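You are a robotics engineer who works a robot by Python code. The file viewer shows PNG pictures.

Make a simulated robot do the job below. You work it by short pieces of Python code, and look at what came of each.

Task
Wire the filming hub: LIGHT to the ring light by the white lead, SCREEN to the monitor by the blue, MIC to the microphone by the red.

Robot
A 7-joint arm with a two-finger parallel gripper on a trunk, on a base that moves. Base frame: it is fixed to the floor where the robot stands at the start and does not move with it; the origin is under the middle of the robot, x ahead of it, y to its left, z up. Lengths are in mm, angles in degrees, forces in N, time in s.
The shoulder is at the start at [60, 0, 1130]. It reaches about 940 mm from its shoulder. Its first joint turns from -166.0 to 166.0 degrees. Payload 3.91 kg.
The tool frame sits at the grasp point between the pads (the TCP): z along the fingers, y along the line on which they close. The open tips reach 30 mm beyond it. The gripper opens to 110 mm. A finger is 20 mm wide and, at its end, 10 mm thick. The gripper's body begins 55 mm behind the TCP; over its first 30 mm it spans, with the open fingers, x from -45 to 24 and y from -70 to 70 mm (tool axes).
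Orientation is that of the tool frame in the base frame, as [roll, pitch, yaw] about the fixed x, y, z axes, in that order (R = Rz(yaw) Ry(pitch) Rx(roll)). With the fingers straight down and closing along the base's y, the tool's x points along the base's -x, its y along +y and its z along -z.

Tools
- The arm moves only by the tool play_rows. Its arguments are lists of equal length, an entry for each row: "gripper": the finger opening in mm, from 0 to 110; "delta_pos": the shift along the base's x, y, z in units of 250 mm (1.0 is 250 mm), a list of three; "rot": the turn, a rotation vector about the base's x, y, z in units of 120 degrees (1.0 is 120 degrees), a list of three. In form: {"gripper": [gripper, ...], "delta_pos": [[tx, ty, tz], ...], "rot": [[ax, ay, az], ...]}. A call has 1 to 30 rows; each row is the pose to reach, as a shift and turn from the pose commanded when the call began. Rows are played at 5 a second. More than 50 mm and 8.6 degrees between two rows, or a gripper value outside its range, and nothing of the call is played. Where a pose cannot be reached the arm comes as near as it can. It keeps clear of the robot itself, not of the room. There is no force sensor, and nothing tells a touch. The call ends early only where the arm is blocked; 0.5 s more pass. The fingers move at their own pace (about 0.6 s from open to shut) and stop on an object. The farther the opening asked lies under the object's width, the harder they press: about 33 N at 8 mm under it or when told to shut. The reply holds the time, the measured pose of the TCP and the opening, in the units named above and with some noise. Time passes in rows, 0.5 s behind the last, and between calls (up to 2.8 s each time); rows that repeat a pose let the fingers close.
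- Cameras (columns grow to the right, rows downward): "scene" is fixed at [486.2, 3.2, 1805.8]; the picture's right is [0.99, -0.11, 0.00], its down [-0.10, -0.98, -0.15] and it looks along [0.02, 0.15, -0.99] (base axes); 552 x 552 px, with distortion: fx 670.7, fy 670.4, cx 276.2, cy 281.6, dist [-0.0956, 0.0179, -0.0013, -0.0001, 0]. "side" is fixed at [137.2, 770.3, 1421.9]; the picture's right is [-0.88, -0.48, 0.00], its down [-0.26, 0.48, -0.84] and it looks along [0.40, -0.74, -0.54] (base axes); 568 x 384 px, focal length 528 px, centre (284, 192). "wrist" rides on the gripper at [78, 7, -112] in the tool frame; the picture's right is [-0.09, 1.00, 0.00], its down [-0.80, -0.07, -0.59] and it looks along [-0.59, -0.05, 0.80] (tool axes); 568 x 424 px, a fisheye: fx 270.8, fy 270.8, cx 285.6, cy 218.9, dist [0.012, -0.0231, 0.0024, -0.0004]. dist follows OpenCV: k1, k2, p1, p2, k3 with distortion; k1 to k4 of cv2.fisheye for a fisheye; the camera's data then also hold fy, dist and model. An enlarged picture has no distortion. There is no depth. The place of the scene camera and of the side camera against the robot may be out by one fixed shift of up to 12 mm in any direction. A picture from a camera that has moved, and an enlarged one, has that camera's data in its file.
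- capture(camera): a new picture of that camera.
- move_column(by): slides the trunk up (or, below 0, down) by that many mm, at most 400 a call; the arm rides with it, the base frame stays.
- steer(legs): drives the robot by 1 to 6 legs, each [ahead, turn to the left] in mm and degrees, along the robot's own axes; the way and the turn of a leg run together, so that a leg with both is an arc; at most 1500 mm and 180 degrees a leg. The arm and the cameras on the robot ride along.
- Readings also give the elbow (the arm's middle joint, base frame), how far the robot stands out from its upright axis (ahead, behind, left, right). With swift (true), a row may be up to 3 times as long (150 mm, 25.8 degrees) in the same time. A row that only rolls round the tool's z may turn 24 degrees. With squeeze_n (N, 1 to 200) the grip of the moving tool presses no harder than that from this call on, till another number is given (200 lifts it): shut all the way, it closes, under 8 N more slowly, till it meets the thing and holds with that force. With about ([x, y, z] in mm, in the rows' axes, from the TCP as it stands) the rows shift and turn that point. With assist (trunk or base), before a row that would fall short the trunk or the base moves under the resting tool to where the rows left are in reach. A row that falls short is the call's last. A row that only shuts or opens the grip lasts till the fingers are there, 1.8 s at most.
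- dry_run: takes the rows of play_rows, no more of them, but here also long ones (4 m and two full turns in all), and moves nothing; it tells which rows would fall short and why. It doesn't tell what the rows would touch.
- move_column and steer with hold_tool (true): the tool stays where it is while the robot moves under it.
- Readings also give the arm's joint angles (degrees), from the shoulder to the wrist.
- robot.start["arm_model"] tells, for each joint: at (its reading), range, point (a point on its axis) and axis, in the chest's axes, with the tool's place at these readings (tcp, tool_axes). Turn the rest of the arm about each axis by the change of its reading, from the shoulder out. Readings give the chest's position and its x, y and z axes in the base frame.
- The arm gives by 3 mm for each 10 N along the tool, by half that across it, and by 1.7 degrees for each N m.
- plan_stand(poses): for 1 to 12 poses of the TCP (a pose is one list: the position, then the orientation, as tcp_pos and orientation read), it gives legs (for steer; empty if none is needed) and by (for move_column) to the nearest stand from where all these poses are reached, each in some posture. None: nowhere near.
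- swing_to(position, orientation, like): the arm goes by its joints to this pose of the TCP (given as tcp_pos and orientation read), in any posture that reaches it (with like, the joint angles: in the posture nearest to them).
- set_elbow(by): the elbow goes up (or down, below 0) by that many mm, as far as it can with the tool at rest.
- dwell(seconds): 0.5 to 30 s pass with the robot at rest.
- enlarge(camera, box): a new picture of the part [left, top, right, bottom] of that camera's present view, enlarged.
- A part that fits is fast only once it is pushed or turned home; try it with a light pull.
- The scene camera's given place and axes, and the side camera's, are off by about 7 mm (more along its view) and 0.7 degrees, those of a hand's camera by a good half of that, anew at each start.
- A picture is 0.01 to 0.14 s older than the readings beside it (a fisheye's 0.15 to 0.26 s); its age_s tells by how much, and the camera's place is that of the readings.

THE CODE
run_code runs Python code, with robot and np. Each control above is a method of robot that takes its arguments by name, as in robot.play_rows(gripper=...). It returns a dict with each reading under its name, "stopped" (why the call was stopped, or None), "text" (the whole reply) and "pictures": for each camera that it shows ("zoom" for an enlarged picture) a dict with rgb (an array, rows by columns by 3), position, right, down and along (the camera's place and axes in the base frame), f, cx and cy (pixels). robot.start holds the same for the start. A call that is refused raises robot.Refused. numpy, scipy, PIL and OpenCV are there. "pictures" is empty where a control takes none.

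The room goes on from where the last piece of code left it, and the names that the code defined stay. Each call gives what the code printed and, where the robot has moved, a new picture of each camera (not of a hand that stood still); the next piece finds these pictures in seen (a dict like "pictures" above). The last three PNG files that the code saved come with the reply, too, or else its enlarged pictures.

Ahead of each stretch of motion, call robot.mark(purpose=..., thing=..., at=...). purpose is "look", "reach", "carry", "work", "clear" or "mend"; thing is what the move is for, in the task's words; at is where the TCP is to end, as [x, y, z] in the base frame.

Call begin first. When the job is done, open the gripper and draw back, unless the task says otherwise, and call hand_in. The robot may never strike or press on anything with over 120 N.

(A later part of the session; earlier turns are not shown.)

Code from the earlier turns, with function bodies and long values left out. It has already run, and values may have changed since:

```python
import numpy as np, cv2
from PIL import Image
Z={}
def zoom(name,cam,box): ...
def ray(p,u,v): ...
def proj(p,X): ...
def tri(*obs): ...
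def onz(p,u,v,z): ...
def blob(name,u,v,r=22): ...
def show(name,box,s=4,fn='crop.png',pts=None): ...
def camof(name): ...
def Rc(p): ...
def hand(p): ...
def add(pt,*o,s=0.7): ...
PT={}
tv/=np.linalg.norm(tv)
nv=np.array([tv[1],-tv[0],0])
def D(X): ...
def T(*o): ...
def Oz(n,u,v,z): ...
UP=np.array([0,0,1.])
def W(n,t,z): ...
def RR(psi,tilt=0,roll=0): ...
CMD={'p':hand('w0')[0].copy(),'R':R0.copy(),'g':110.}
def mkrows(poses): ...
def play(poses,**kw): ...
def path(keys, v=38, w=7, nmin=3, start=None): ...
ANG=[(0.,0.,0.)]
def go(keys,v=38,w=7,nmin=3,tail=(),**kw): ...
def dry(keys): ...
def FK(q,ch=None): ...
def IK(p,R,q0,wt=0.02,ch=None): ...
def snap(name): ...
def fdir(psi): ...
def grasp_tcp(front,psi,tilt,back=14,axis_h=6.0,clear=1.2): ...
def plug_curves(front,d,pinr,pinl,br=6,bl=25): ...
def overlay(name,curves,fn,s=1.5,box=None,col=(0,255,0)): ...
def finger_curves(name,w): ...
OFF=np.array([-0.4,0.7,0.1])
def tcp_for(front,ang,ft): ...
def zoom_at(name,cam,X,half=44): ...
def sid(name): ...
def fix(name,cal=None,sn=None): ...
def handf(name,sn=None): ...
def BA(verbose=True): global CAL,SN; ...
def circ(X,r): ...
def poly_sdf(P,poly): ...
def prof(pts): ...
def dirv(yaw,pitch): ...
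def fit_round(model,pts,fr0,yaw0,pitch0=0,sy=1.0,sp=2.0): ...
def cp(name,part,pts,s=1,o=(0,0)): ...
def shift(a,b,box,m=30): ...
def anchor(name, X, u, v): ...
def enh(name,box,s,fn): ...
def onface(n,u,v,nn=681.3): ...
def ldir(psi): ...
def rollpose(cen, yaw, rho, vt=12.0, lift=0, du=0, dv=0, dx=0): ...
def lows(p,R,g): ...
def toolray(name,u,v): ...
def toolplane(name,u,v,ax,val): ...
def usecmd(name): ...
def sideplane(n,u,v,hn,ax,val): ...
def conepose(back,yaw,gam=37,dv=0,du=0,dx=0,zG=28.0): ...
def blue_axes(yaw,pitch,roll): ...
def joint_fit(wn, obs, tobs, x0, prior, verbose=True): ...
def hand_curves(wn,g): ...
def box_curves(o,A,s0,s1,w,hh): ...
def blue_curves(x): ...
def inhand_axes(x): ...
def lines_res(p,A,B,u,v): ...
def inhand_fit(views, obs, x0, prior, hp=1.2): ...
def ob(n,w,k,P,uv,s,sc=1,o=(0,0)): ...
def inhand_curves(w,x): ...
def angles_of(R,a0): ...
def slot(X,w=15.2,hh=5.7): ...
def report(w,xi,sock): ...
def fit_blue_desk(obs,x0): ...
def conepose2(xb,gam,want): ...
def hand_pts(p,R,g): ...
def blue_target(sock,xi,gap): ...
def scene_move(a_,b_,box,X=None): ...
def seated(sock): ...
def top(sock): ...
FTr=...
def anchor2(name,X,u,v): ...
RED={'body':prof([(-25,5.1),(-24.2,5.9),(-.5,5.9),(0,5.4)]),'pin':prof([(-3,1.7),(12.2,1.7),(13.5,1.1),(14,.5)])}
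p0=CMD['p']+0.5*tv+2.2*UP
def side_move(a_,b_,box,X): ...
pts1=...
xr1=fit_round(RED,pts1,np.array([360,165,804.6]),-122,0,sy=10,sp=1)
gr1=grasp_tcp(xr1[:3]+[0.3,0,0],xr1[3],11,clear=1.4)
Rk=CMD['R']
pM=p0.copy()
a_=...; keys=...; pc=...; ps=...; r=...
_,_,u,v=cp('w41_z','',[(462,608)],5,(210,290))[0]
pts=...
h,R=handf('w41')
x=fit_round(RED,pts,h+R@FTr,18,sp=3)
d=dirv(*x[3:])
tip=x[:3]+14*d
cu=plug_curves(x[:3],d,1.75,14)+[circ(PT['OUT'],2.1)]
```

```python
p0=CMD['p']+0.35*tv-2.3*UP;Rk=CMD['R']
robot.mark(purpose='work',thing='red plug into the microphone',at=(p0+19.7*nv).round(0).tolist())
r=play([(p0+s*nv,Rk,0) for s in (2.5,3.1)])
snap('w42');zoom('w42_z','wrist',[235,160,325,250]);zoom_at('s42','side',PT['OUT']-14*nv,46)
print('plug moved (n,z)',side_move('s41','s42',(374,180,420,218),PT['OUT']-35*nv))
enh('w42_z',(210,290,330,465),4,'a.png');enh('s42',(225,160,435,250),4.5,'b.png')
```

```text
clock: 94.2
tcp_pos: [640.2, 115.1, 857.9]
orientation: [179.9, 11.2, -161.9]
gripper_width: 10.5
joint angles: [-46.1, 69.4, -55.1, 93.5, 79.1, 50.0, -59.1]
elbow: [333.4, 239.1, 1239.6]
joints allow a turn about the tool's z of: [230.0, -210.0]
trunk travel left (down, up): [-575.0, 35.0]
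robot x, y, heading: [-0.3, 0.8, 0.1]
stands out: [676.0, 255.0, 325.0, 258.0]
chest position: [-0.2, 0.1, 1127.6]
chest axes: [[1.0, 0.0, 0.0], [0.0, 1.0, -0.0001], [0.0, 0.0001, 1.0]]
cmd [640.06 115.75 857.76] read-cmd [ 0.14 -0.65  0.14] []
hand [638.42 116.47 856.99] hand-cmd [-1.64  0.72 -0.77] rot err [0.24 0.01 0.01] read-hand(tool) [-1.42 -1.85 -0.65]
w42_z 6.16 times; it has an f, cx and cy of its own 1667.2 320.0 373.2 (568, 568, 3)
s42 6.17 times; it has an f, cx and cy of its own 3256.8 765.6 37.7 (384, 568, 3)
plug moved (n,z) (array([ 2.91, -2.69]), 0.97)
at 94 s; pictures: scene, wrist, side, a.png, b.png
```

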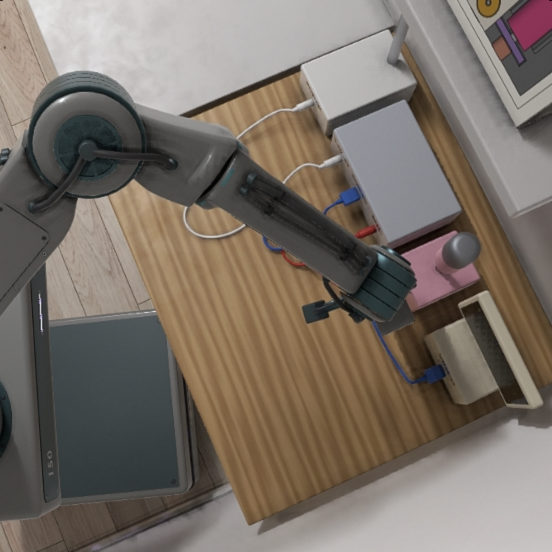

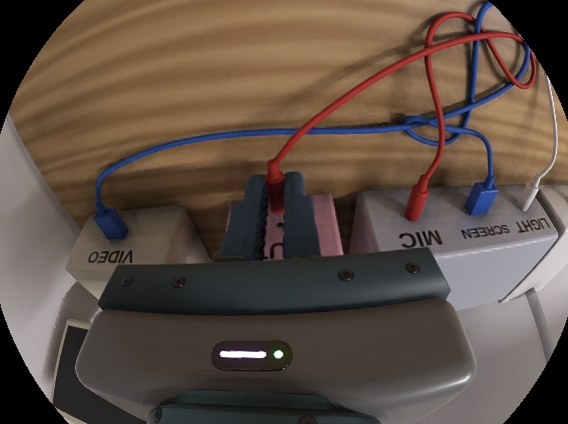

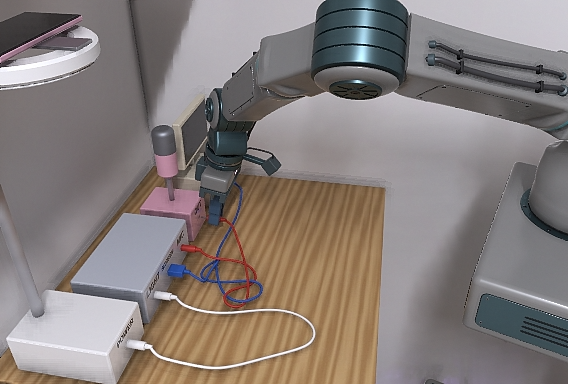

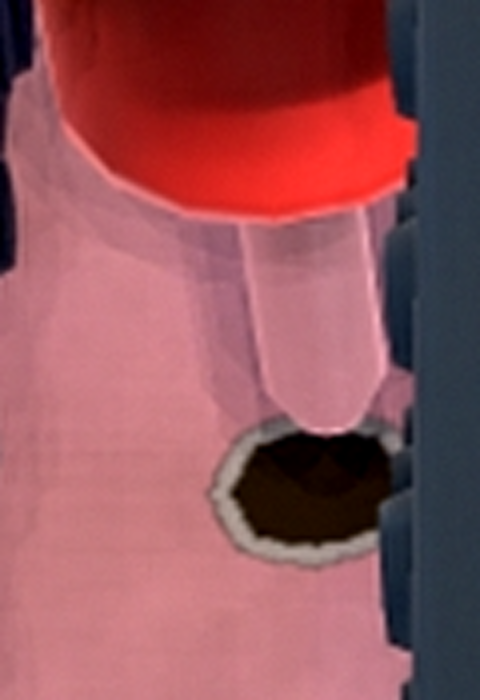

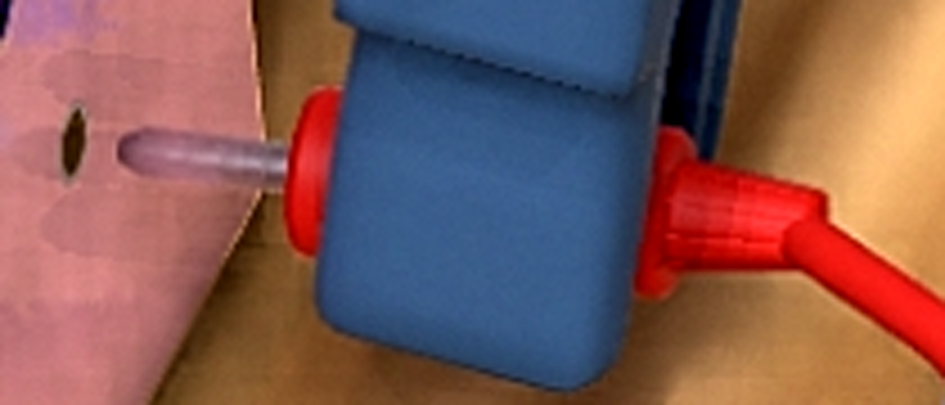

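```python
p0=p0-0.35*tv
r=play([(p0+s*nv,Rk,0) for s in (5,8,11.5,15,18.5,21.5,24,25.5,25.5,22.5,20,19.0)])
zoom_at('s43','side',PT['OUT']-14*nv,46)
print('plug moved (n,z)',side_move('s41','s43',(374,180,420,218),PT['OUT']-35*nv),'mic',shift('s41','s43',(100,60,215,230)))
snap('w43');zoom('w43_z','wrist',[235,160,325,250])
```

```text
clock: 96.7
tcp_pos: [656.1, 120.0, 857.8]
orientation: [-180.0, 11.1, -161.9]
gripper_width: 10.5
joint angles: [-45.3, 71.5, -56.0, 89.1, 78.2, 51.6, -55.9]
elbow: [338.0, 240.0, 1232.5]
joints allow a turn about the tool's z of: [230.0, -120.0]
trunk travel left (down, up): [-575.0, 35.0]
robot x, y, heading: [-0.1, 0.8, 0.1]
stands out: [693.0, 255.0, 323.0, 258.0]
chest position: [0.9, -0.4, 1128.3]
chest axes: [[1.0, 0.0002, -0.0002], [-0.0002, 1.0, -0.0002], [0.0002, 0.0002, 1.0]]
cmd [655.29 120.34 857.76] read-cmd [ 0.81 -0.34  0.04] []
s43 6.17 times; it has an f, cx and cy of its own 3256.8 765.6 37.7 (384, 568, 3)
plug moved (n,z) (array([20.19, -2.51]), 0.93) mic (np.float64(-4.99), np.float64(0.22), 0.78)
hand [655.92 120.63 859.03] hand-cmd [0.63 0.3  1.27] rot err [0.05 0.12 0.05] read-hand(tool) [ 0.26 -0.66  1.2 ]
w43_z 6.16 times; it has an f, cx and cy of its own 1667.2 320.0 373.2 (568, 568, 3)
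at 97 s; pictures: scene, wrist, side, 280_zoom.png, 282_zoom.png
```

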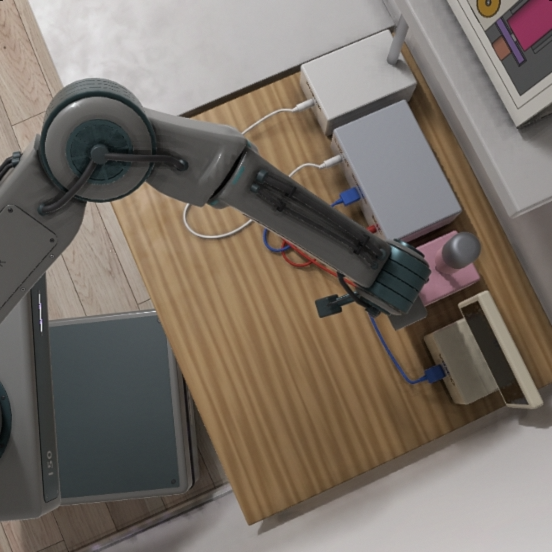

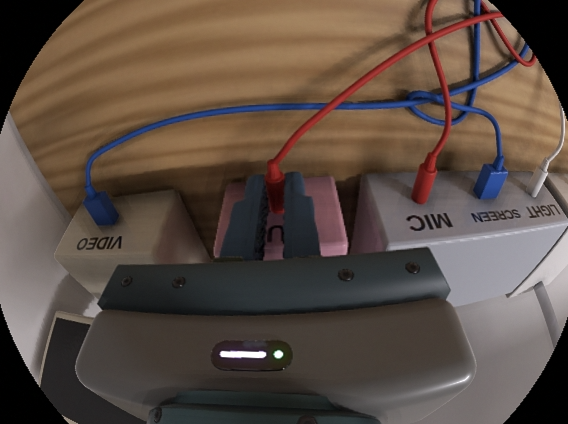

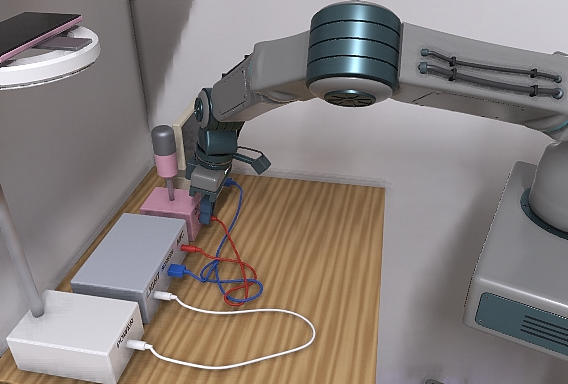

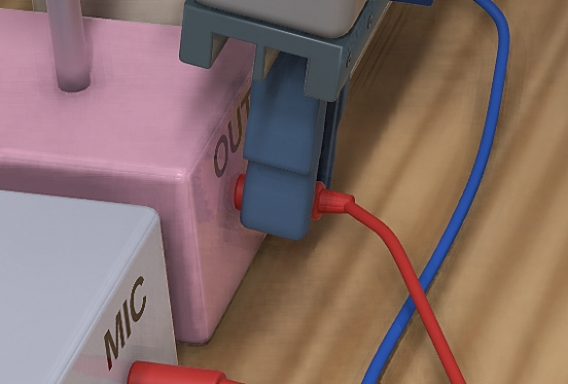

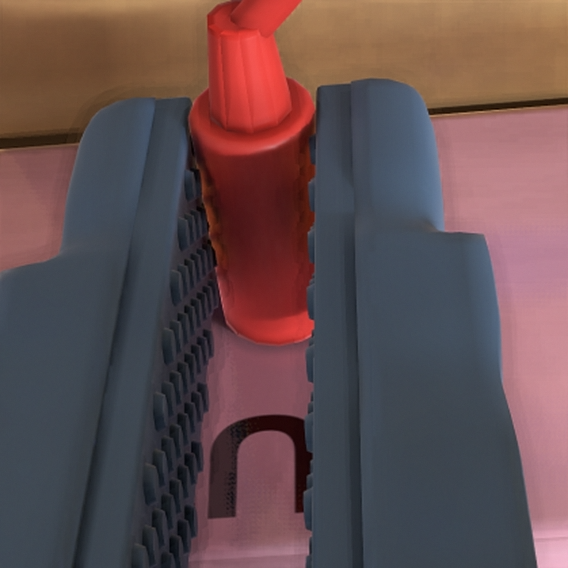

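```python
print('mic base shift px',shift('s41','s43',(40,50,110,100)),shift('s41','s43',(165,290,225,350)))
pc=CMD['p'].copy();Rk=CMD['R'];end=W(520,-90,1000)
robot.mark(purpose='clear',thing='red plug in the microphone',at=end.round(0).tolist())
r=play([(pc,Rk,28)])
r=go([(pc-8*nv+UP*28,(18,11,0),32),(end,(18,8,0),90)],v=36)
zoom('f1','side',[105,232,225,313]);zoom('f2','side',[165,165,265,233]);zoom('f3','side',[88,312,180,374])
```

```text
mic base shift px (np.float64(0.02), np.float64(0.0), 1.0) (np.float64(0.0), np.float64(0.03), 1.0)
clock: 97.3
tcp_pos: [654.4, 120.9, 857.6]
orientation: [-179.9, 11.2, -162.0]
gripper_width: 27.5
joint angles: [-45.4, 71.4, -56.0, 89.4, 78.4, 51.4, -56.1]
elbow: [340.1, 238.7, 1228.5]
joints allow a turn about the tool's z of: [230.0, -120.0]
trunk travel left (down, up): [-575.0, 35.0]
robot x, y, heading: [-0.2, 0.8, 0.1]
stands out: [691.0, 255.0, 324.0, 258.0]
chest position: [0.7, -0.5, 1128.3]
chest axes: [[1.0, 0.0001, -0.0001], [-0.0001, 1.0, -0.0001], [0.0001, 0.0001, 1.0]]
cmd [655.29 120.34 857.76] read-cmd [-0.89  0.56 -0.16] []
8 rows
clock: 99.4
tcp_pos: [522.1, 75.4, 998.7]
orientation: [-179.8, 8.2, -162.0]
gripper_width: 90.7
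joint angles: [-61.1, 50.3, -71.7, 117.2, 66.4, 55.4, -63.1]
elbow: [234.3, 244.9, 1363.3]
joints allow a turn about the tool's z of: [240.0, -220.0]
trunk travel left (down, up): [-575.0, 35.0]
robot x, y, heading: [-0.3, 0.8, 0.1]
stands out: [561.0, 255.0, 329.0, 258.0]
chest position: [0.5, -0.8, 1128.8]
chest axes: [[1.0, 0.0, 0.0], [0.0, 1.0, 0.0002], [0.0, -0.0002, 1.0]]
cmd [ 522.35   75.19 1000.  ] read-cmd [-0.25  0.21 -1.3 ] []
f1 4.73 times; it has an f, cx and cy of its own 2496.9 847.3 -189.0 (384, 568, 3)
f2 5.65 times; it has an f, cx and cy of its own 2978.9 673.6 152.5 (384, 568, 3)
f3 6.17 times; it has an f, cx and cy of its own 3256.8 1210.1 -740.3 (384, 568, 3)
at 99 s; pictures: scene, wrist, side, 286_zoom.png, 287_zoom.png, 288_zoom.png
```

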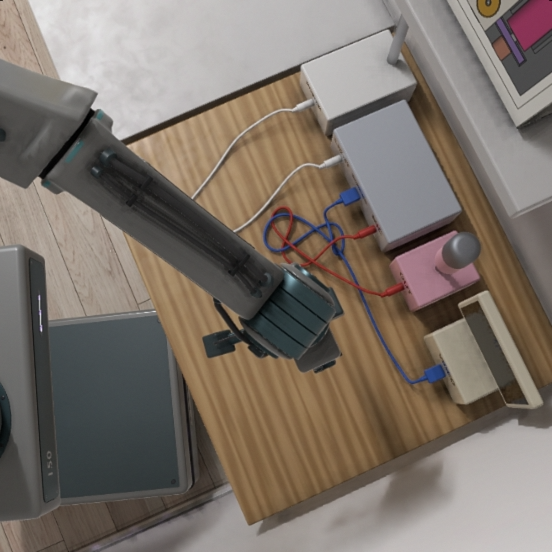

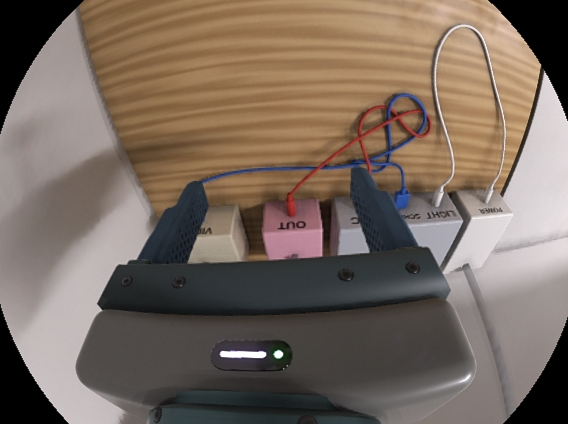

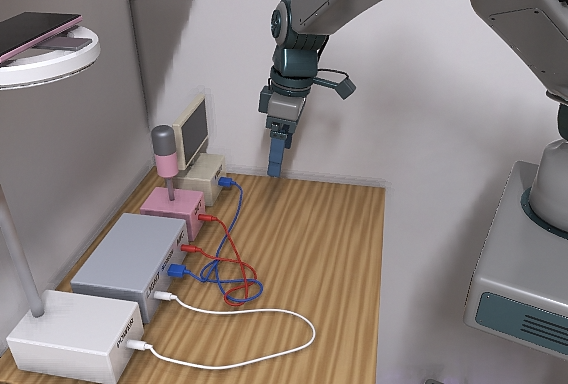

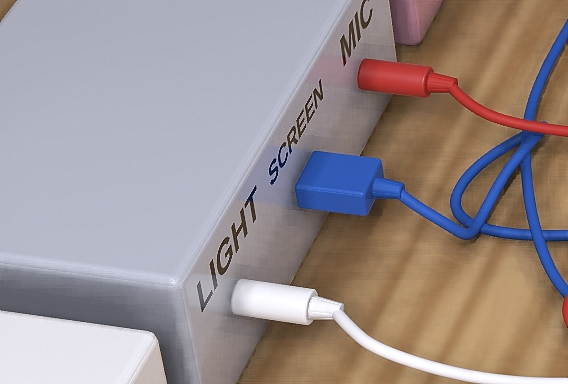

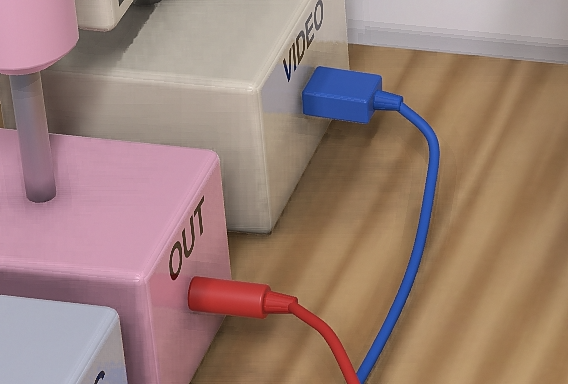

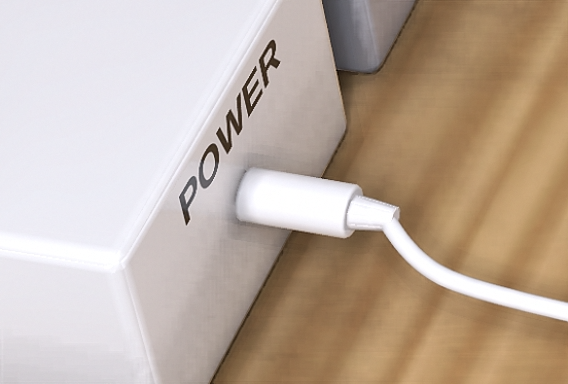

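```python
zoom('g1','side',[105,270,197,332]);zoom('g2','side',[175,150,267,212]);zoom_at('g3','side',PT['MIC']-14*nv,46)
print('LIGHT',shift('s10_l','g1',(300,125,445,192)),'POWER',shift('s15_p','f3',(235,165,400,240)),'VIDEO',shift('s35_v','g2',(265,163,378,230)))
print('MIC',shift('s40','g3',(230,168,360,222)),'SCREEN',shift('s40','g3',(150,288,292,378)))
Z['end']=robot.capture(camera='scene')['pictures']['scene']
for k,bx in {'ring base':(330,30,420,100),'hub':(380,100,465,225),'mic':(425,230,485,290),'monitor':(455,290,545,410)}.items(): print(k,shift('scene','end',bx,5))
```

```text
g1 6.17 times; it has an f, cx and cy of its own 3256.8 1105.1 -481.0 (384, 568, 3)
g2 6.17 times; it has an f, cx and cy of its own 3256.8 673.0 259.9 (384, 568, 3)
g3 6.17 times; it has an f, cx and cy of its own 3256.8 870.5 -153.7 (384, 568, 3)
LIGHT (np.float64(0.21), np.float64(-0.18), 1.0) POWER (np.float64(0.19), np.float64(-0.24), 1.0) VIDEO (np.float64(0.03), np.float64(-0.15), 1.0)
MIC (np.float64(0.06), np.float64(0.01), 1.0) SCREEN (np.float64(0.03), np.float64(-0.05), 1.0)
ring base (np.float64(-0.0), np.float64(0.01), 1.0)
hub (np.float64(-0.01), np.float64(0.01), 1.0)
mic (np.float64(-0.0), np.float64(-0.01), 1.0)
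monitor (np.float64(0.02), np.float64(-0.02), 1.0)
at 99 s; pictures: 290_zoom.png, 291_zoom.png, 292_zoom.png
```

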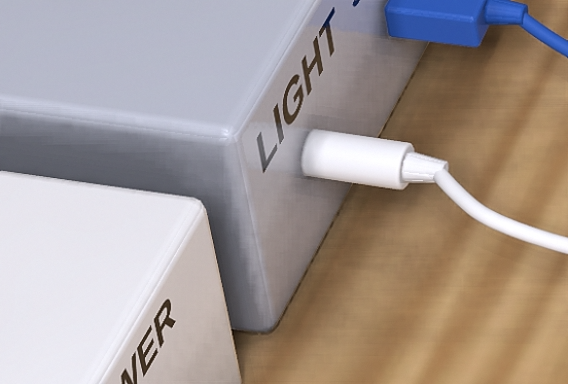

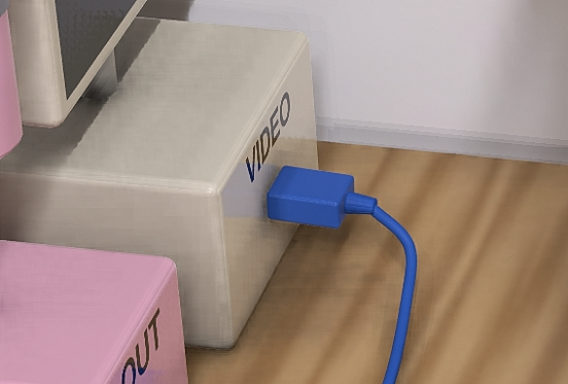

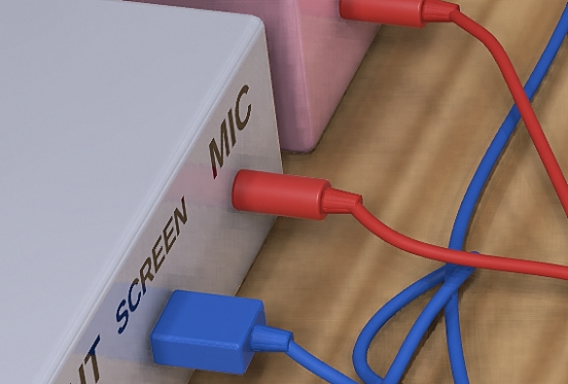

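Request:
hand_in()

```text
Handed in.
```

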